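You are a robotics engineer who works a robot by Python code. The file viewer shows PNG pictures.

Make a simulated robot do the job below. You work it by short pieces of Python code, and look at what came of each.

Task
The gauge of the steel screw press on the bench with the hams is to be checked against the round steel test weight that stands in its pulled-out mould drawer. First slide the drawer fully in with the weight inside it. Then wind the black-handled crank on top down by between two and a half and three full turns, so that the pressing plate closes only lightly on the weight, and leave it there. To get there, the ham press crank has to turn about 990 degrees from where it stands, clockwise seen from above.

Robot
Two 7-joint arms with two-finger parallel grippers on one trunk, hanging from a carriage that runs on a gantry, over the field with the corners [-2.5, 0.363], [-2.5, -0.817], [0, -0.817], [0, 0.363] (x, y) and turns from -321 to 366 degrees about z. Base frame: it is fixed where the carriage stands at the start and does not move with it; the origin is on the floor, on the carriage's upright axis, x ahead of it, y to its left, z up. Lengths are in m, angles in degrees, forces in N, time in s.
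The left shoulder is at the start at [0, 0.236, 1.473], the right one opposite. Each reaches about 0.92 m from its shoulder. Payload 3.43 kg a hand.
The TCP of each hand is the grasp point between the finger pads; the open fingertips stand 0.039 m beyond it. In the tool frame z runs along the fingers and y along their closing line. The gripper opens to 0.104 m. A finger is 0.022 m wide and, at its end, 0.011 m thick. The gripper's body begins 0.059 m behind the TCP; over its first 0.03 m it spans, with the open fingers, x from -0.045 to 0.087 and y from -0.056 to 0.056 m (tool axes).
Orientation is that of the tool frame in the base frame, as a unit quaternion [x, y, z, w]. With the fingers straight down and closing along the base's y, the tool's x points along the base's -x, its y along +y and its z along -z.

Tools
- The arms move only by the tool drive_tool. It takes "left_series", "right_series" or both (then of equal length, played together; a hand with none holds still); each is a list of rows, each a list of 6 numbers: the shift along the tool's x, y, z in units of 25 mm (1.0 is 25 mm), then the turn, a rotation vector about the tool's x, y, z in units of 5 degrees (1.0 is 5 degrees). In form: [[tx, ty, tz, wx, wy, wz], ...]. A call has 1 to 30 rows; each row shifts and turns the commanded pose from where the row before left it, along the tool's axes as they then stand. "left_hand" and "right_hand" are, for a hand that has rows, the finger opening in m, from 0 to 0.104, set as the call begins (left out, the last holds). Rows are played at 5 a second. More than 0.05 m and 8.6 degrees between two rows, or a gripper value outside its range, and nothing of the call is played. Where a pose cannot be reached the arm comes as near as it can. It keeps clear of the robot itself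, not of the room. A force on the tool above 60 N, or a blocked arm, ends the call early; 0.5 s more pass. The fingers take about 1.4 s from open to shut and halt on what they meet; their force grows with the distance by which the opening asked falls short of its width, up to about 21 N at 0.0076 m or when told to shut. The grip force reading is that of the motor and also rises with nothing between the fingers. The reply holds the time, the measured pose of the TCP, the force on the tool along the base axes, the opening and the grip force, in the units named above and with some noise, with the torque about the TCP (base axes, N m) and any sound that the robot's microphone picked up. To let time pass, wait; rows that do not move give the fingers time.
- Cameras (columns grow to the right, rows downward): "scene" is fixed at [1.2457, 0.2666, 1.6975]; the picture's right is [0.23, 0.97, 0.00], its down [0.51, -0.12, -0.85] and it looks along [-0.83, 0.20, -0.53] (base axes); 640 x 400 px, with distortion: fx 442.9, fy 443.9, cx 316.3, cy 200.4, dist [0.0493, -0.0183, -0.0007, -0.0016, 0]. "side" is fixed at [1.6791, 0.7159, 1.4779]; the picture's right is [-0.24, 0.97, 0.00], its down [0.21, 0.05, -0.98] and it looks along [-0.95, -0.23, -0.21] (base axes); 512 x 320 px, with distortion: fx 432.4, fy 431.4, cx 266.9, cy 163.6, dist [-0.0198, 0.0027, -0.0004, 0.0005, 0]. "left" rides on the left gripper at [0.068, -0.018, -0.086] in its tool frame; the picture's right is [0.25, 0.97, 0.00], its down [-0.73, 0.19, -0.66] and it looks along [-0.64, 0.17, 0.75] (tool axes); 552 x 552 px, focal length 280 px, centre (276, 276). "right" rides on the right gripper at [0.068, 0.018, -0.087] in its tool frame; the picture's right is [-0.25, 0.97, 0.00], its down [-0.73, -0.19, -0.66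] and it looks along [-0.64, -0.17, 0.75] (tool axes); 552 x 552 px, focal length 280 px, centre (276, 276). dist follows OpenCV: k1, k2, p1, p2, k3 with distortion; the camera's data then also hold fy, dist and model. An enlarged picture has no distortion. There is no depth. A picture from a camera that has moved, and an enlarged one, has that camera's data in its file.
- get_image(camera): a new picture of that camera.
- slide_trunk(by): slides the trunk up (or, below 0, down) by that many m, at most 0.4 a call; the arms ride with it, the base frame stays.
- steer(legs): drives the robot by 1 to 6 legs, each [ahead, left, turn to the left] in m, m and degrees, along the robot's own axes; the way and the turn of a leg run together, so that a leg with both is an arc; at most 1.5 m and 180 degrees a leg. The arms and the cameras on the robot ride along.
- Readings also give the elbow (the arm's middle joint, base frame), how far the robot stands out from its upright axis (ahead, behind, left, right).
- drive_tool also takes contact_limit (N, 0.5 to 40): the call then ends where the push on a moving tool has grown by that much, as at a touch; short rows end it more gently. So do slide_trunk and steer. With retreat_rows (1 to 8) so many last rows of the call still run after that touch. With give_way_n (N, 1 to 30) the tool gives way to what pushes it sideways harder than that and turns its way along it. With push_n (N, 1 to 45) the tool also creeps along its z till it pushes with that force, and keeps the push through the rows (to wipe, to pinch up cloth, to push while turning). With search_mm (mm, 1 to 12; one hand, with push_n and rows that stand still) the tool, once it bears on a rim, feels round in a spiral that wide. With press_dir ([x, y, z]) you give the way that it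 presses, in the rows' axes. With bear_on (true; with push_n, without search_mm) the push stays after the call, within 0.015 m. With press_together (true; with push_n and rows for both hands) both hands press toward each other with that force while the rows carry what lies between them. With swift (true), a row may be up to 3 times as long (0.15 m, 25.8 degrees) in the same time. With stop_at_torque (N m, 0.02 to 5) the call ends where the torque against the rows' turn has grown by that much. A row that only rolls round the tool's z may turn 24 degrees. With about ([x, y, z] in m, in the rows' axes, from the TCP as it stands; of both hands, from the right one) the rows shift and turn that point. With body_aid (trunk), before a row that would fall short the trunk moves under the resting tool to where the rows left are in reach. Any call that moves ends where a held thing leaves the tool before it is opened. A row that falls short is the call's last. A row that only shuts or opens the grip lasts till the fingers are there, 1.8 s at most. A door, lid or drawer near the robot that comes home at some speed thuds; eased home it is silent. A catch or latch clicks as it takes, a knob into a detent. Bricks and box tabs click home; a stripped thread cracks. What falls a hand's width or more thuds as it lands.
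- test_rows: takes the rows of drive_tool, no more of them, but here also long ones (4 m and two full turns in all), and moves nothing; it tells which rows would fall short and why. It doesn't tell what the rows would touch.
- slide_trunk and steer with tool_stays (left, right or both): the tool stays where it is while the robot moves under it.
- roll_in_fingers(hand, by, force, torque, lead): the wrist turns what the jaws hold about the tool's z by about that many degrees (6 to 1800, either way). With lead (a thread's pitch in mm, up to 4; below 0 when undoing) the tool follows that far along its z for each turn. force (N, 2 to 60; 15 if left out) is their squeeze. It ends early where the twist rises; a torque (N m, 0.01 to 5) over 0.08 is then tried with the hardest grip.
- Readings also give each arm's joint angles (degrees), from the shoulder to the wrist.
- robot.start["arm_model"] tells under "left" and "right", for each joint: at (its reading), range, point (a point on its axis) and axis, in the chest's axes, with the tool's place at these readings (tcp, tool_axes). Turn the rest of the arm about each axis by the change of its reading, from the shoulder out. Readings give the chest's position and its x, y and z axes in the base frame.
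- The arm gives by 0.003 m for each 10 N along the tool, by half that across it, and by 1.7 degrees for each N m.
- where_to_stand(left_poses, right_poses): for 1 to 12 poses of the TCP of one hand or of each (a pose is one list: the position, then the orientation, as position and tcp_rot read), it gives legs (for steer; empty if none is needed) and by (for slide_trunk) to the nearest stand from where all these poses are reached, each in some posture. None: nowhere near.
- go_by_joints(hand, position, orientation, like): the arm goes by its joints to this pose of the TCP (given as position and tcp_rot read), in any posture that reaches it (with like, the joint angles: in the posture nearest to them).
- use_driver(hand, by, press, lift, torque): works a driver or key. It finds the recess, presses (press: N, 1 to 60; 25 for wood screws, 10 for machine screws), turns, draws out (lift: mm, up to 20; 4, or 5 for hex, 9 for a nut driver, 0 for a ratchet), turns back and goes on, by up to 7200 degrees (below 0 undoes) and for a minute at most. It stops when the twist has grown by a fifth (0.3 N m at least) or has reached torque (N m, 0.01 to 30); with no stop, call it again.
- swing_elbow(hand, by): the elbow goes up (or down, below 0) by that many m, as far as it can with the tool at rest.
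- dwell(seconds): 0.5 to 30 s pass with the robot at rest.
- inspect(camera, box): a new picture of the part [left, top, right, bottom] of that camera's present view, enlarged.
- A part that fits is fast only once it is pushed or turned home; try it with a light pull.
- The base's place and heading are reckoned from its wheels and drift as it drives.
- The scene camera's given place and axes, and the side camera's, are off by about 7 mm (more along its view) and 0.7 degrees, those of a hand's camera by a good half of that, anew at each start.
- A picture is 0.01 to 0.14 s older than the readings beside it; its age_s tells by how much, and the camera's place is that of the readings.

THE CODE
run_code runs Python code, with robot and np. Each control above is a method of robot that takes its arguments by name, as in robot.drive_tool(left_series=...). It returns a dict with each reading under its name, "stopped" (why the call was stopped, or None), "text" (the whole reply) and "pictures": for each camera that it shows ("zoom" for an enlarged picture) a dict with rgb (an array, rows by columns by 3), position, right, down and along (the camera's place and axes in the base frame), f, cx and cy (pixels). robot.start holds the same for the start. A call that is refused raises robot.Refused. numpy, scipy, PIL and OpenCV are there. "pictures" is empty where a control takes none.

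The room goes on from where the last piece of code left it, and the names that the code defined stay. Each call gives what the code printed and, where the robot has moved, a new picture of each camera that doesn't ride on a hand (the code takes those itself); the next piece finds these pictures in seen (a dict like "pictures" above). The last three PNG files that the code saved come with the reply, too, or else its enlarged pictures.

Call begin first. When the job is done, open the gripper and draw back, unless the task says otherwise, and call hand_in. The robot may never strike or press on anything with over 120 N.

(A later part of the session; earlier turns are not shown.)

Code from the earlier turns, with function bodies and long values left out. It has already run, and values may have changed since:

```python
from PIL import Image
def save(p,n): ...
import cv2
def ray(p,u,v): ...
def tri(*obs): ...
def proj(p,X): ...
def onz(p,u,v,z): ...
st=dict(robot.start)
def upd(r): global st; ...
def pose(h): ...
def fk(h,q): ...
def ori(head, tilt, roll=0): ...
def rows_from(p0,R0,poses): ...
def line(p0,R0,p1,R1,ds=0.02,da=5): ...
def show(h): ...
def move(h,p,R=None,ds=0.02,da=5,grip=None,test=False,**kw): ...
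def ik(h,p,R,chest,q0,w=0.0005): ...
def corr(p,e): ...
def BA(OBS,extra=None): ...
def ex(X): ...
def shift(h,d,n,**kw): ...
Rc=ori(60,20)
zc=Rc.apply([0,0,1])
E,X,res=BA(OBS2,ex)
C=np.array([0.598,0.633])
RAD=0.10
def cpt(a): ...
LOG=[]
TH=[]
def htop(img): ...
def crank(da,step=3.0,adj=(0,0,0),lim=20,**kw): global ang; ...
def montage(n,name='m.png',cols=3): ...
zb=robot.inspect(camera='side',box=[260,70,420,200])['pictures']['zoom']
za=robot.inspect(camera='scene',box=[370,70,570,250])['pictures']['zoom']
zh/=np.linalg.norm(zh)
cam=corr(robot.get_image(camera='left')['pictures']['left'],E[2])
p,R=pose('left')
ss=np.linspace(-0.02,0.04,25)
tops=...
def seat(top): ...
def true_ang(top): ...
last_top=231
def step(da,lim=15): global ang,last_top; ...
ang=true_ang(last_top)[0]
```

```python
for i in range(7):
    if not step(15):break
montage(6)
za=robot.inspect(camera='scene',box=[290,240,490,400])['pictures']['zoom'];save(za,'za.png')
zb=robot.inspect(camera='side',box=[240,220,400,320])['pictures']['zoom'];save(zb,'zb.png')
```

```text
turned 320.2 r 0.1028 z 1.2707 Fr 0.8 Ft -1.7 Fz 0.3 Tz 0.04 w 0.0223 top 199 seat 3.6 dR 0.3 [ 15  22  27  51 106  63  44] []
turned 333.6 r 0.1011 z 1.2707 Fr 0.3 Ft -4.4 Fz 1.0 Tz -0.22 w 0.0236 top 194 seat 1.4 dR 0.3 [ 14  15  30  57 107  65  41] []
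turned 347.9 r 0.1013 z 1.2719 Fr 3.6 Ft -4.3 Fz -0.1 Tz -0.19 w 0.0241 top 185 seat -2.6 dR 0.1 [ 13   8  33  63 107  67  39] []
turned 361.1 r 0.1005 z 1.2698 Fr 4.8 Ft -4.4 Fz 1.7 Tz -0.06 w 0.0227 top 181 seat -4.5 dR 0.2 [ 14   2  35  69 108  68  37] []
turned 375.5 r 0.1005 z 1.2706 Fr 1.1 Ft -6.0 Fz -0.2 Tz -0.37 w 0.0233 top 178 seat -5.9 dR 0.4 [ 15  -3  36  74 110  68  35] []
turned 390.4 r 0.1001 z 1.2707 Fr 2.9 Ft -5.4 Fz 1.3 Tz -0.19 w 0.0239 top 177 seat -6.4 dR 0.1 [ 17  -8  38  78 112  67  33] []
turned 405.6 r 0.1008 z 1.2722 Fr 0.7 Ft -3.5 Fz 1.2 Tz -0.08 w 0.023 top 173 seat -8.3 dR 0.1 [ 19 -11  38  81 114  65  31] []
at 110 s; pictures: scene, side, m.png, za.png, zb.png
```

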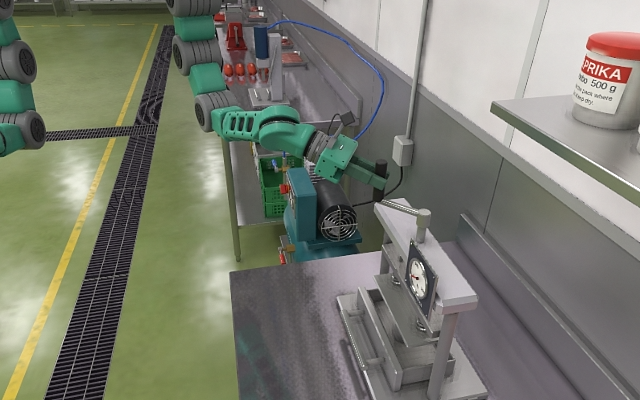

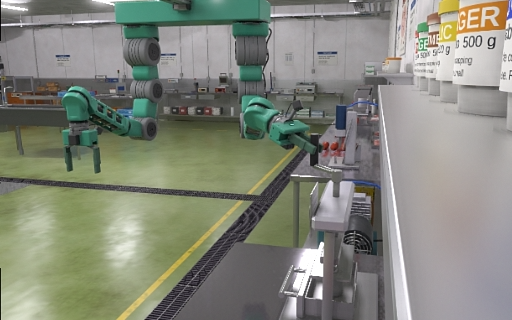

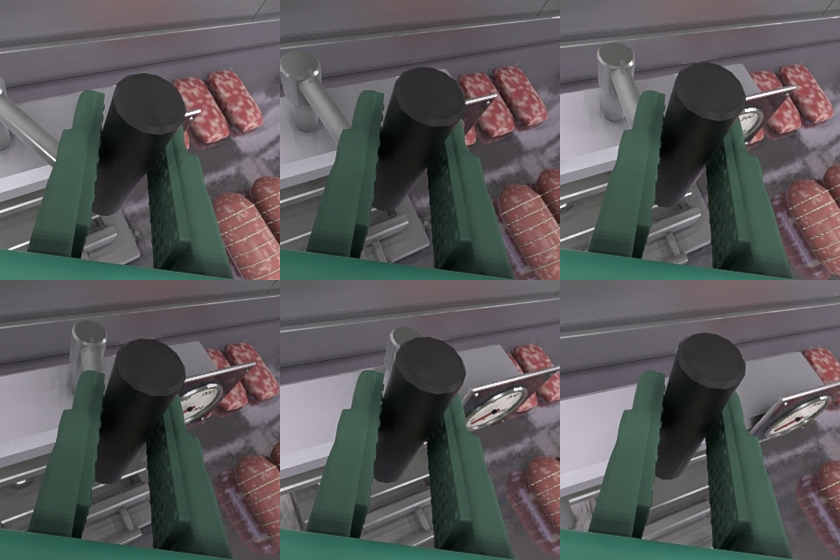

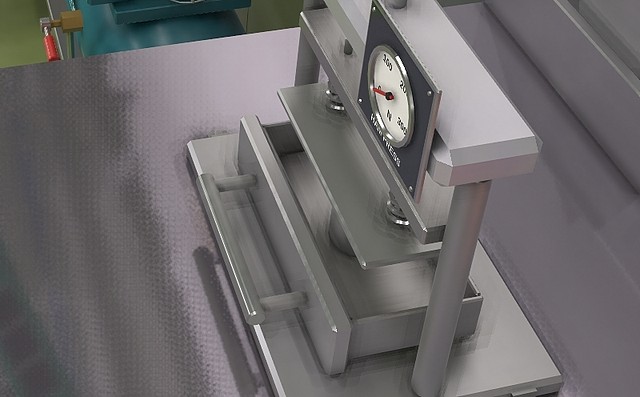

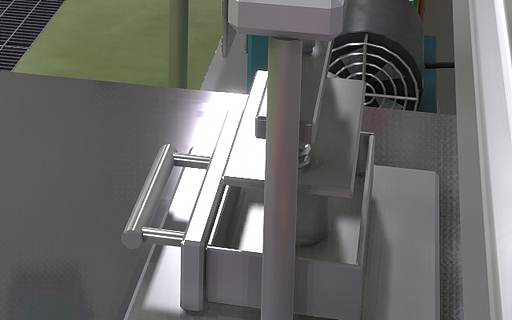

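```python
def reseat(target=0.003):
    global last_top,ang
    upd(robot.drive_tool(left_series=[[0]*6]*3,left_hand=0.036))
    im=robot.get_image(camera='left')['pictures']['left'];t=htop(im['rgb'])
    d=(target-seat(t))*zh;d[2]=1.270-pose('left')[0][2]
    shift('left',d,4,contact_limit=6)
    upd(robot.drive_tool(left_series=[[0]*6]*5,left_hand=0.0));show('left')
    im=robot.get_image(camera='left')['pictures']['left'];last_top=htop(im['rgb']);TH.append(im['rgb'][120:400,150:430])
    ang,rad=true_ang(last_top);print('reseated',t,last_top,seat(last_top),-90-ang,rad)
reseat(0.002)
for i in range(20):
    if not step(15):break
montage(12,cols=4)
```

```text
t 112.6 stop None | p [0.5259 0.5674 1.2673] F [0.2, 0.2, 0.7] T [-0.01, -0.02, 0.02] w 0.0355 0.0 q [20.3, -9.4, 37.5, 79.5, 115.0, 63.3, 31.6] elb [0.0792, 0.265, 1.2621]
t 114.1 stop None | p [0.5247 0.5674 1.2669] F [1.7, 0.3, 0.4] T [0.03, -0.01, 0.04] w 0.0229 20.5 q [20.3, -9.3, 37.5, 79.4, 114.9, 63.4, 31.7] elb [0.0775, 0.2662, 1.2607]
reseated 173 187 -0.0017300121732209332 408.49259272435324 0.09672571883744685
turned 421.4 r 0.0961 z 1.2663 Fr 0.3 Ft -5.8 Fz -1.6 Tz -0.31 w 0.0233 top 187 seat -1.7 dR 0.6 [ 23 -11  38  81 119  60  29] []
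turned 438.9 r 0.0963 z 1.2663 Fr -2.4 Ft -4.8 Fz 0.3 Tz -0.17 w 0.0239 top 185 seat -2.6 dR 0.3 [ 27 -10  38  80 122  58  27] []
turned 453.0 r 0.0960 z 1.2670 Fr -4.0 Ft -2.8 Fz -0.3 Tz -0.03 w 0.0228 top 189 seat -0.8 dR 0.1 [ 30  -8  38  78 125  56  26] []
turned 468.9 r 0.0963 z 1.2669 Fr -0.4 Ft -5.8 Fz 3.0 Tz -0.27 w 0.023 top 191 seat 0.1 dR 0.6 [ 32  -4  37  74 129  53  24] []
turned 482.5 r 0.0985 z 1.2665 Fr 1.2 Ft -4.9 Fz 2.0 Tz -0.16 w 0.024 top 198 seat 3.1 dR 0.2 [ 34   1  35  70 130  51  24] []
turned 495.7 r 0.0994 z 1.2658 Fr 4.8 Ft -3.6 Fz 1.0 Tz -0.09 w 0.0231 top 205 seat 6.1 dR 0.2 [ 35   6  33  64 130  49  26] []
turned 509.6 r 0.0993 z 1.2662 Fr 3.8 Ft -6.6 Fz 2.0 Tz -0.4 w 0.0225 top 212 seat 9.0 dR 0.4 [ 35  13  31  59 131  47  27] []
turned 523.2 r 0.1011 z 1.2653 Fr 5.6 Ft -5.3 Fz 0.9 Tz -0.25 w 0.0241 top 218 seat 11.4 dR 0.4 [ 35  20  27  52 129  45  30] []
turned 536.5 r 0.1022 z 1.2672 Fr 5.9 Ft -4.2 Fz -2.7 Tz -0.2 w 0.0235 top 224 seat 13.7 dR 0.1 [ 34  27  24  46 126  44  34] []
turned 551.4 r 0.1033 z 1.2659 Fr 0.7 Ft -6.6 Fz 0.2 Tz -0.43 w 0.0225 top 224 seat 13.7 dR 0.4 [ 33  34  20  41 123  42  39] []
turned 567.1 r 0.1034 z 1.2667 Fr 3.3 Ft -5.6 Fz -0.9 Tz -0.29 w 0.0242 top 226 seat 14.5 dR 0.2 [ 31  42  14  36 118  42  45] []
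turned 581.2 r 0.1022 z 1.2674 Fr 2.1 Ft -4.0 Fz -0.5 Tz -0.16 w 0.0236 top 224 seat 13.7 dR 0.1 [ 29  47  10  32 113  42  51] []
turned 595.4 r 0.1032 z 1.2660 Fr -0.3 Ft -6.5 Fz 0.7 Tz -0.46 w 0.0223 top 228 seat 15.2 dR 0.6 [ 27  52   7  29 110  42  54] []
turned 610.4 r 0.1037 z 1.2666 Fr -2.6 Ft -5.3 Fz 1.6 Tz -0.36 w 0.024 top 231 seat 16.4 dR 0.4 [ 24  54   5  28 107  45  57] []
turned 624.9 r 0.1039 z 1.2675 Fr -3.5 Ft -3.5 Fz 0.9 Tz -0.19 w 0.0236 top 229 seat 15.6 dR 0.1 [ 22  50   8  31 107  48  56] []
turned 638.0 r 0.1023 z 1.2670 Fr -1.6 Ft -5.4 Fz 0.5 Tz -0.36 w 0.0224 top 228 seat 15.2 dR 0.3 [ 20  44  11  35 107  51  52] []
turned 651.4 r 0.1034 z 1.2668 Fr -6.7 Ft -5.5 Fz -0.7 Tz -0.33 w 0.0238 top 220 seat 12.2 dR 0.2 [ 18  38  15  41 107  55  50] []
turned 664.8 r 0.1020 z 1.2671 Fr -4.4 Ft -2.3 Fz 0.0 Tz -0.13 w 0.0238 top 212 seat 9.0 dR 0.1 [ 16  31  19  47 107  59  47] []
turned 678.6 r 0.1005 z 1.2665 Fr -1.2 Ft -3.7 Fz 1.1 Tz 0.0 w 0.0224 top 206 seat 6.5 dR 0.2 [ 15  24  22  53 107  62  44] []
turned 691.7 r 0.1005 z 1.2669 Fr -0.8 Ft -5.9 Fz -0.1 Tz -0.22 w 0.0233 top 199 seat 3.6 dR 0.5 [ 14  18  25  59 108  64  41] []
at 144 s; pictures: scene, side, m.png
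```

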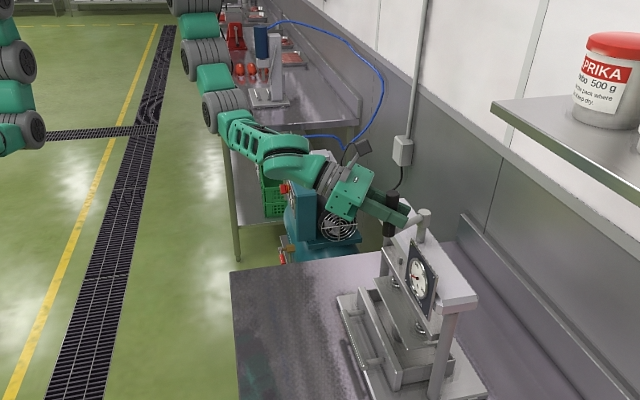

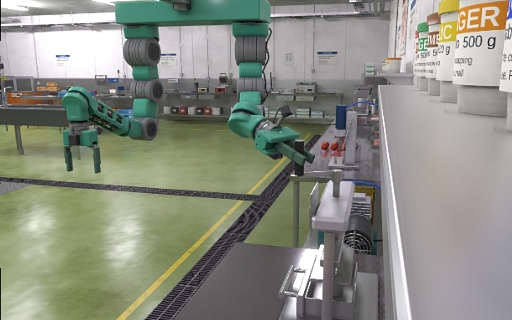

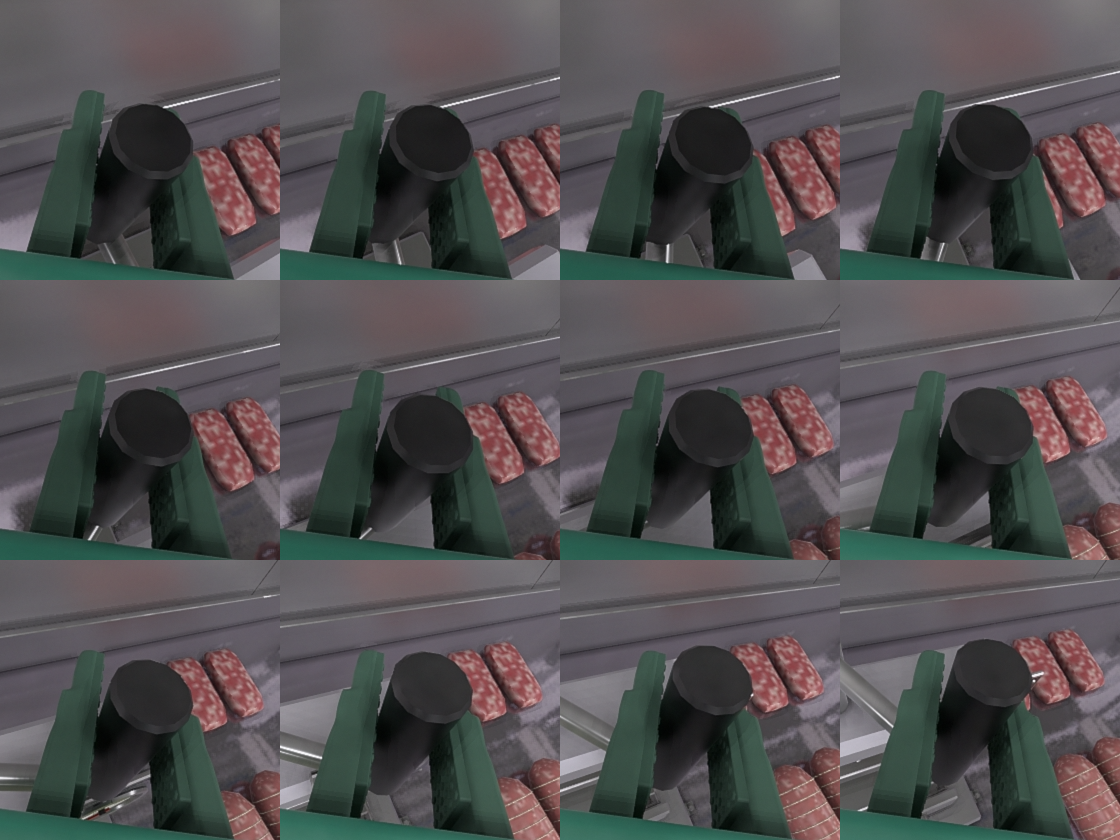

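```python
while -90-ang<875:
    if not step(15):
        if seat(last_top)<=-0.008 and not st['stopped']: reseat(0.002)
        else: break
montage(12,cols=4)
za=robot.inspect(camera='scene',box=[350,230,480,380])['pictures']['zoom'];save(za,'za.png')
zb=robot.inspect(camera='side',box=[280,235,380,315])['pictures']['zoom'];save(zb,'zb.png')
```

```text
turned 705.7 r 0.0987 z 1.2665 Fr -0.2 Ft -3.9 Fz 0.8 Tz -0.05 w 0.0239 top 193 seat 1.0 dR 0.4 [ 14  11  28  65 108  66  39] []
turned 720.9 r 0.0990 z 1.2669 Fr 2.3 Ft -2.8 Fz 0.5 Tz 0.04 w 0.0229 top 187 seat -1.7 dR 0.1 [ 14   5  30  71 108  68  36] []
turned 734.2 r 0.0954 z 1.2671 Fr 1.5 Ft -5.8 Fz -0.2 Tz -0.28 w 0.0232 top 181 seat -4.5 dR 0.7 [ 15   0  32  76 110  67  34] []
turned 749.6 r 0.0972 z 1.2683 Fr 2.6 Ft -4.5 Fz -0.4 Tz -0.18 w 0.0239 top 179 seat -5.4 dR 0.6 [ 17  -5  33  80 112  66  33] []
turned 766.5 r 0.0954 z 1.2676 Fr -0.2 Ft -3.6 Fz 0.1 Tz -0.05 w 0.0227 top 174 seat -7.8 dR 0.3 [ 20  -8  34  83 115  65  31] []
turned 780.6 r 0.0960 z 1.2676 Fr -1.2 Ft -6.1 Fz 1.3 Tz -0.39 w 0.023 top 174 seat -7.8 dR 0.7 [ 23 -10  34  85 119  62  28] []
turned 796.5 r 0.0968 z 1.2679 Fr -0.8 Ft -4.4 Fz 2.0 Tz -0.21 w 0.0239 top 177 seat -6.4 dR 0.4 [ 26  -9  34  84 122  59  27] []
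turned 811.7 r 0.0973 z 1.2683 Fr -4.2 Ft -2.7 Fz -0.7 Tz -0.07 w 0.0229 top 177 seat -6.4 dR 0.1 [ 29  -7  34  82 125  57  25] []
turned 826.5 r 0.0971 z 1.2674 Fr -1.0 Ft -4.9 Fz 0.3 Tz -0.29 w 0.0227 top 179 seat -5.4 dR 0.5 [ 32  -4  33  79 129  54  23] []
turned 840.3 r 0.0974 z 1.2671 Fr -1.5 Ft -5.1 Fz -0.6 Tz -0.19 w 0.0242 top 185 seat -2.6 dR 0.3 [ 33   1  32  74 130  52  23] []
turned 854.2 r 0.0984 z 1.2669 Fr 2.1 Ft -1.5 Fz -1.0 Tz -0.03 w 0.0234 top 192 seat 0.5 dR 0.1 [ 34   6  30  69 130  51  24] []
turned 867.9 r 0.0988 z 1.2680 Fr 1.9 Ft -7.7 Fz 1.8 Tz -0.31 w 0.0224 top 198 seat 3.1 dR 0.3 [ 35  12  28  63 131  48  25] []
turned 881.3 r 0.1001 z 1.2669 Fr 5.2 Ft -5.2 Fz 0.1 Tz -0.23 w 0.0241 top 204 seat 5.7 dR 0.3 [ 34  19  25  57 129  46  28] []
at 164 s; pictures: scene, side, m.png, za.png, zb.png
```

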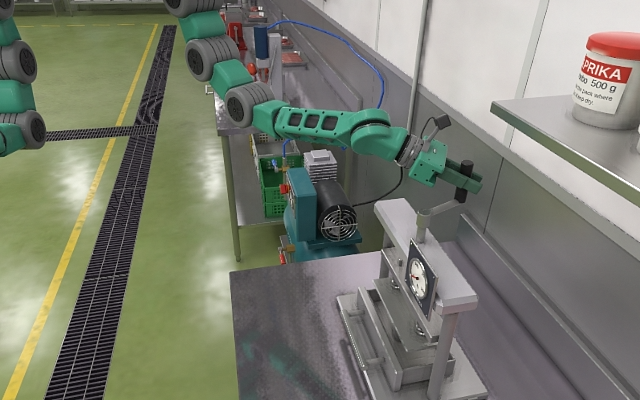

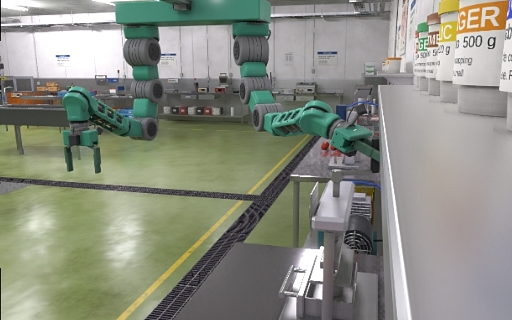

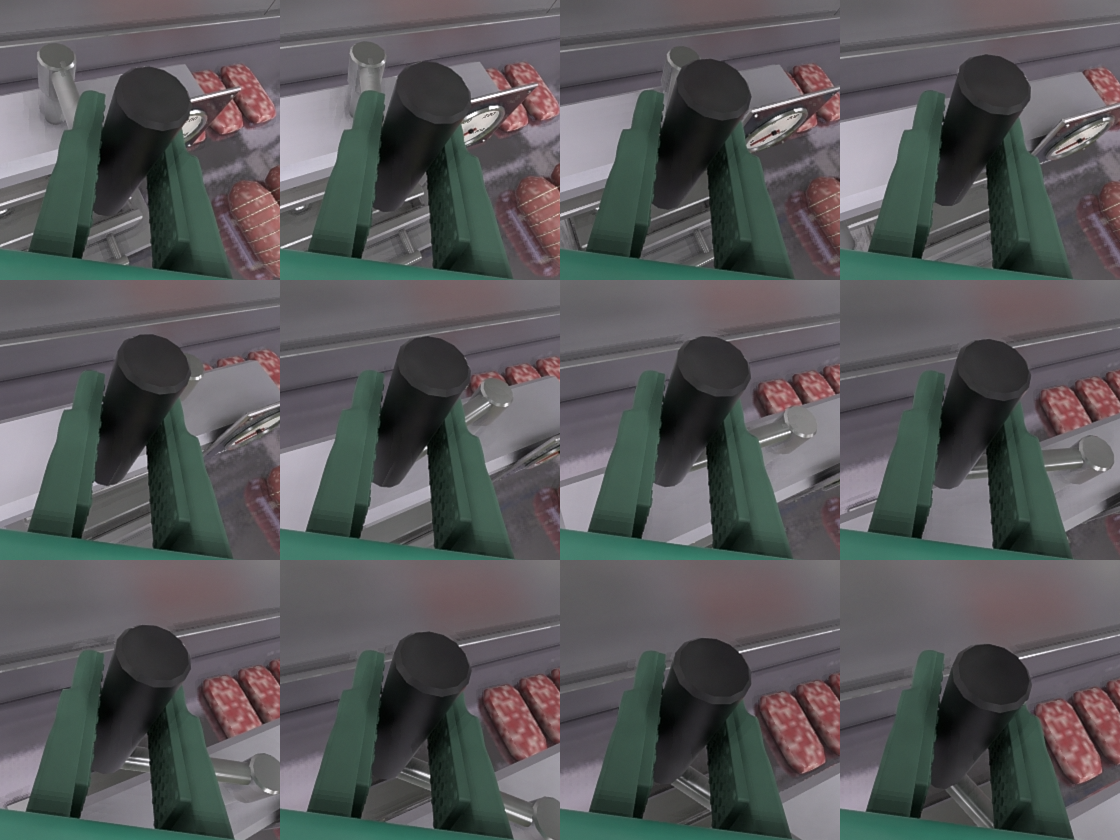

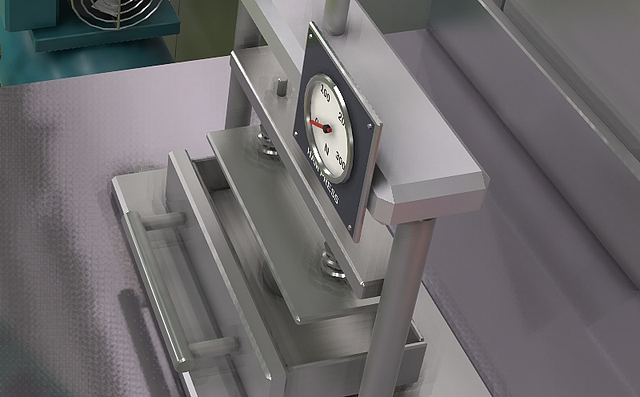

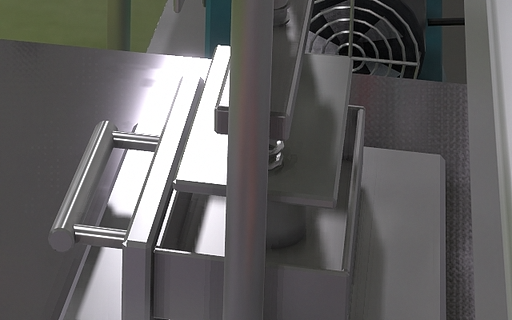

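```python
GA=[]
def gauge():
    g=robot.inspect(camera='scene',box=[400,250,440,305])['pictures']['zoom']['rgb'];h,w=g.shape[:2]
    GA.append(g[:,w//2-140:w//2+140])
gauge()
while -90-ang<987:
    ok=step(min(15,990-(-90-ang)));gauge()
    if not ok:break
G=GA[-8:];G=G+[np.zeros_like(G[0])]*(-len(G)%4)
Image.fromarray(np.vstack([np.hstack(G[i:i+4]) for i in range(0,len(G),4)])).save('ga.png')
zb=robot.inspect(camera='side',box=[280,235,380,315])['pictures']['zoom'];save(zb,'zb.png')
l9=robot.get_image(camera='left')['pictures']['left'];save(l9,'l9.png')
```

```text
turned 896.0 r 0.1011 z 1.2672 Fr 6.7 Ft -3.8 Fz 0.0 Tz -0.14 w 0.0236 top 209 seat 7.8 dR 0.1 [ 34  26  22  51 126  45  33] []
turned 910.8 r 0.1024 z 1.2673 Fr 3.3 Ft -7.2 Fz 1.0 Tz -0.44 w 0.0224 top 211 seat 8.6 dR 0.4 [ 32  33  18  45 124  43  37] []
turned 925.8 r 0.1018 z 1.2669 Fr 3.7 Ft -5.5 Fz 0.0 Tz -0.29 w 0.0241 top 213 seat 9.4 dR 0.3 [ 31  40  14  40 119  43  43] []
turned 940.3 r 0.1020 z 1.2665 Fr 0.4 Ft -4.7 Fz 1.3 Tz -0.17 w 0.0234 top 212 seat 9.0 dR 0.1 [ 28  45  10  36 115  43  48] []
turned 954.4 r 0.1037 z 1.2662 Fr -1.8 Ft -7.2 Fz 0.6 Tz -0.44 w 0.0223 top 215 seat 10.2 dR 0.4 [ 26  49   7  33 112  44  52] []
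turned 968.4 r 0.1027 z 1.2673 Fr -3.1 Ft -6.7 Fz -0.4 Tz -0.26 w 0.0235 top 212 seat 9.0 dR 0.2 [ 24  50   7  32 109  46  54] []
turned 982.7 r 0.1024 z 1.2677 Fr -2.9 Ft -4.7 Fz 0.4 Tz -0.17 w 0.0235 top 211 seat 8.6 dR 0.1 [ 22  48   8  34 108  49  53] []
turned 989.3 r 0.1038 z 1.2690 Fr -1.9 Ft -5.3 Fz -0.7 Tz -0.08 w 0.0233 top 208 seat 7.4 dR 0.1 [ 21  46   9  36 108  51  52] []
at 175 s; pictures: scene, side, ga.png, zb.png, l9.png
```

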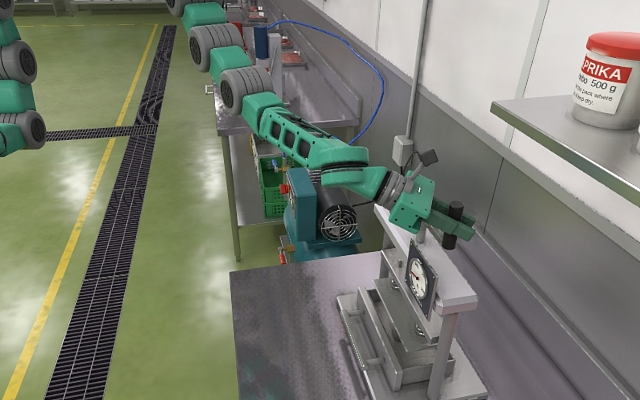

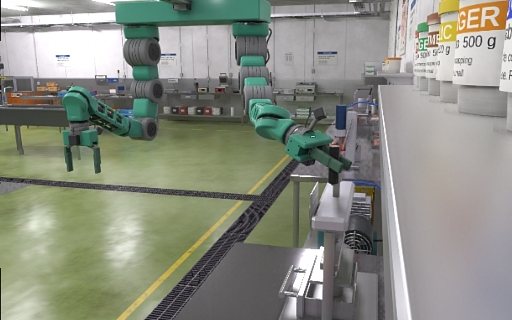

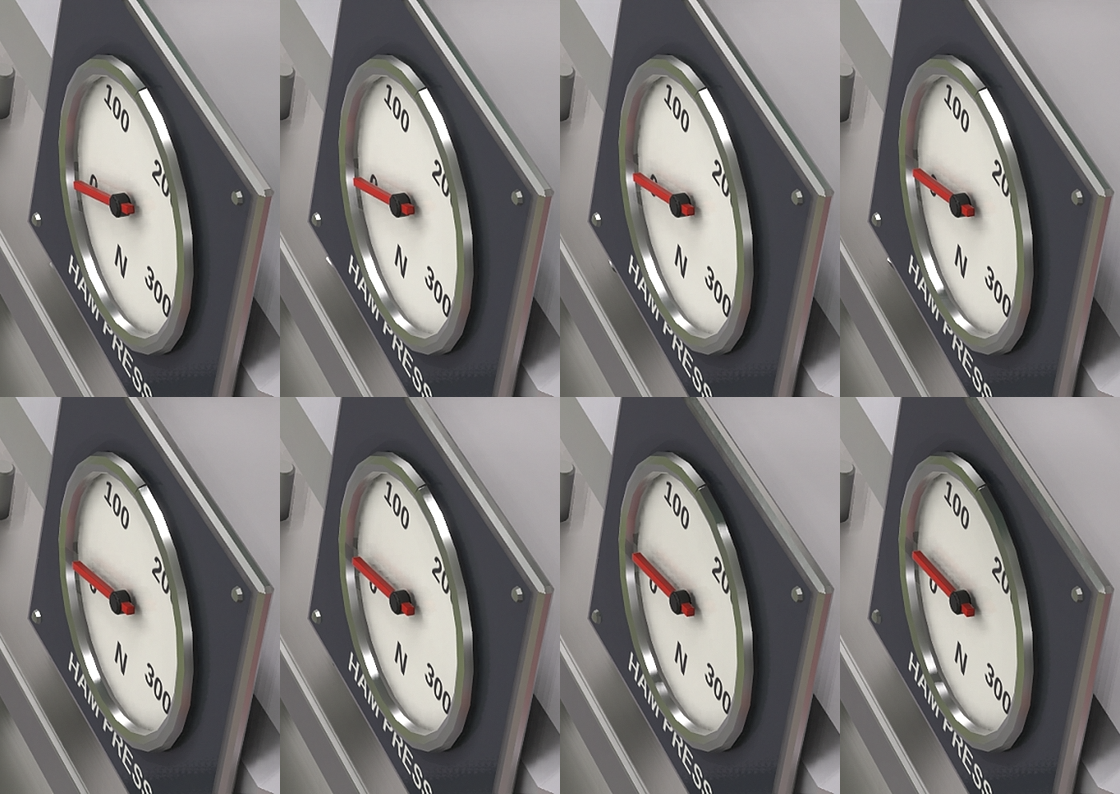

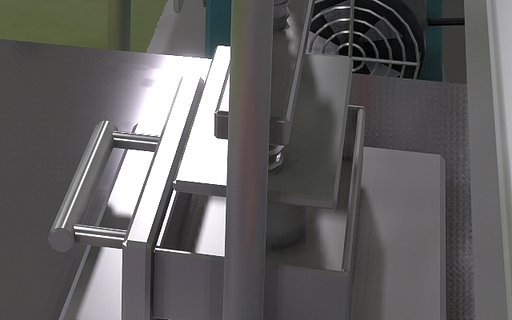

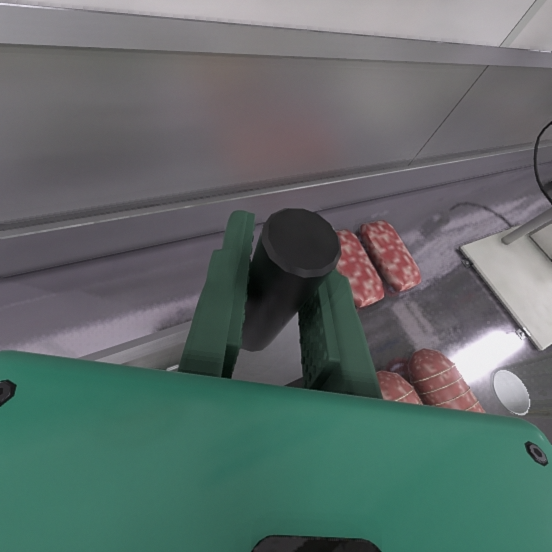

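```python
upd(robot.drive_tool(left_series=[[0]*6]*4,left_hand=0.06));show('left')
upd(robot.drive_tool(left_series=[[0,0,-0.3,0,0,0]]*12,contact_limit=5));show('left')
move('left',[0.56,0.40,1.32],Rc,grip=0.104)
upd(robot.dwell(seconds=3))
l10=robot.get_image(camera='left')['pictures']['left'];save(l10,'l10.png')
za=robot.inspect(camera='scene',box=[320,180,520,400])['pictures']['zoom'];save(za,'za.png')
zb=robot.inspect(camera='side',box=[230,130,410,320])['pictures']['zoom'];save(zb,'zb.png')
```

```text
t 177.1 stop None | p [0.7057 0.6404 1.269 ] F [-0.1, 0.1, 0.9] T [0.04, 0.02, 0.0] w 0.0601 0.1 q [20.8, 45.6, 9.4, 36.1, 107.5, 51.1, 52.4] elb [0.2518, 0.3275, 1.3719]
t 181.2 stop None | p [0.6642 0.5648 1.3003] F [-0.3, 0.1, 0.3] T [0.01, 0.0, 0.0] w 0.0601 0.0 q [15.3, 23.9, 23.6, 56.8, 109.0, 65.5, 37.8] elb [0.2072, 0.2907, 1.3159]
t 183.6 stop None | p [0.5604 0.399  1.3203] F [0.1, -0.7, 0.0] T [0.03, 0.0, -0.04] w 0.1037 0.1 q [-1.4, -4.3, 35.3, 84.3, 95.0, 89.3, 29.0] elb [0.1054, 0.2338, 1.2643]
at 187 s; pictures: scene, side, l10.png, za.png, zb.png
```

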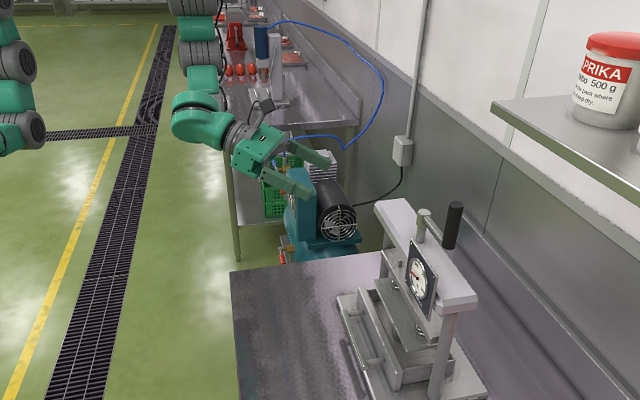

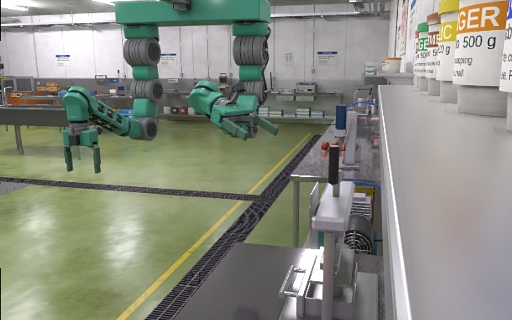

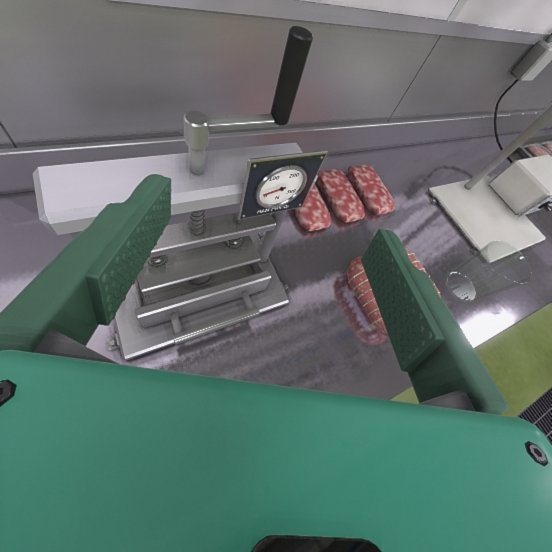

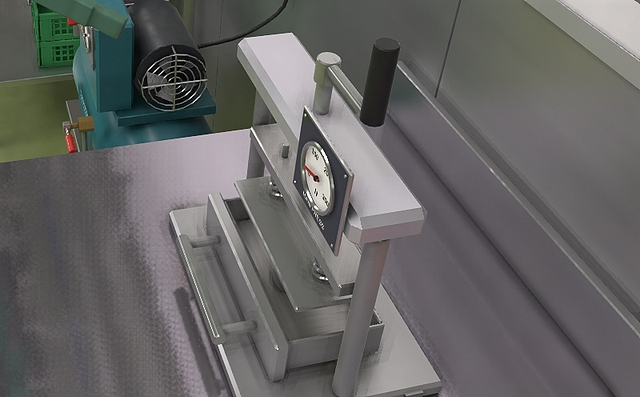

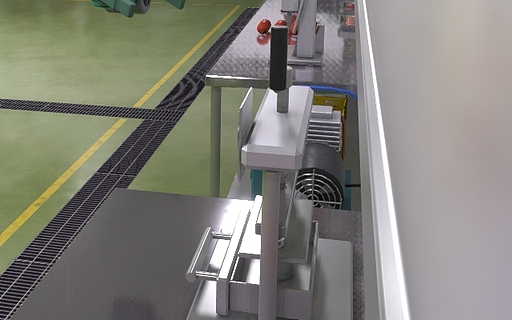

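```python
Hf,e=tri((corr(za,E[0]),386,44),(corr(zb,E[1]),279,28),(corr(l10,E[2]),301,33))
d=Hf-X['C'];a=np.degrees(np.arctan2(d[1],d[0]));print(Hf,e,'turned',990-a)
upd(robot.dwell(seconds=5))
zg=robot.inspect(camera='left',box=[230,140,335,230])['pictures']['zoom'];save(zg,'zg.png')
zd2=robot.inspect(camera='side',box=[240,220,400,320])['pictures']['zoom'];save(zd2,'zd.png')
```

```text
[0.6972 0.633  1.3031] [0.0005, 0.0009, 0.0004] turned 990.5686809836866
at 192 s; pictures: scene, side, zg.png, zd.png
```

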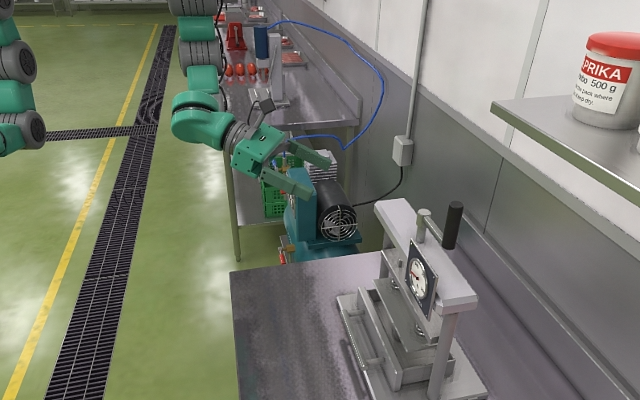

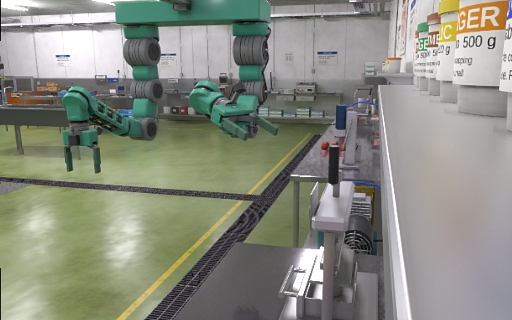

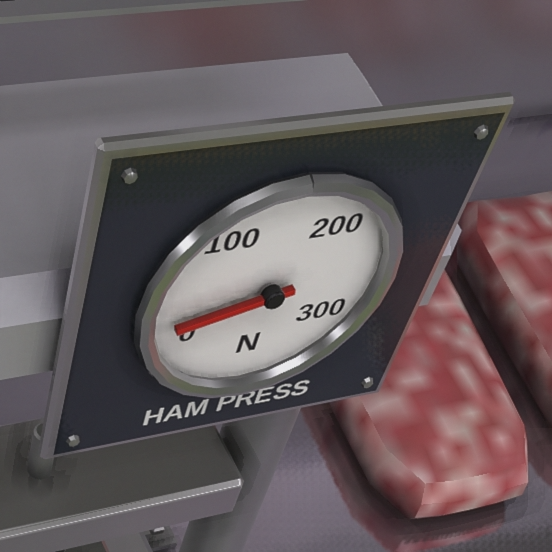

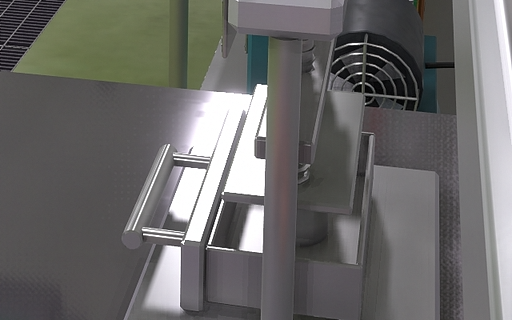

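Request:
hand_in()

```text
Handed in.
```

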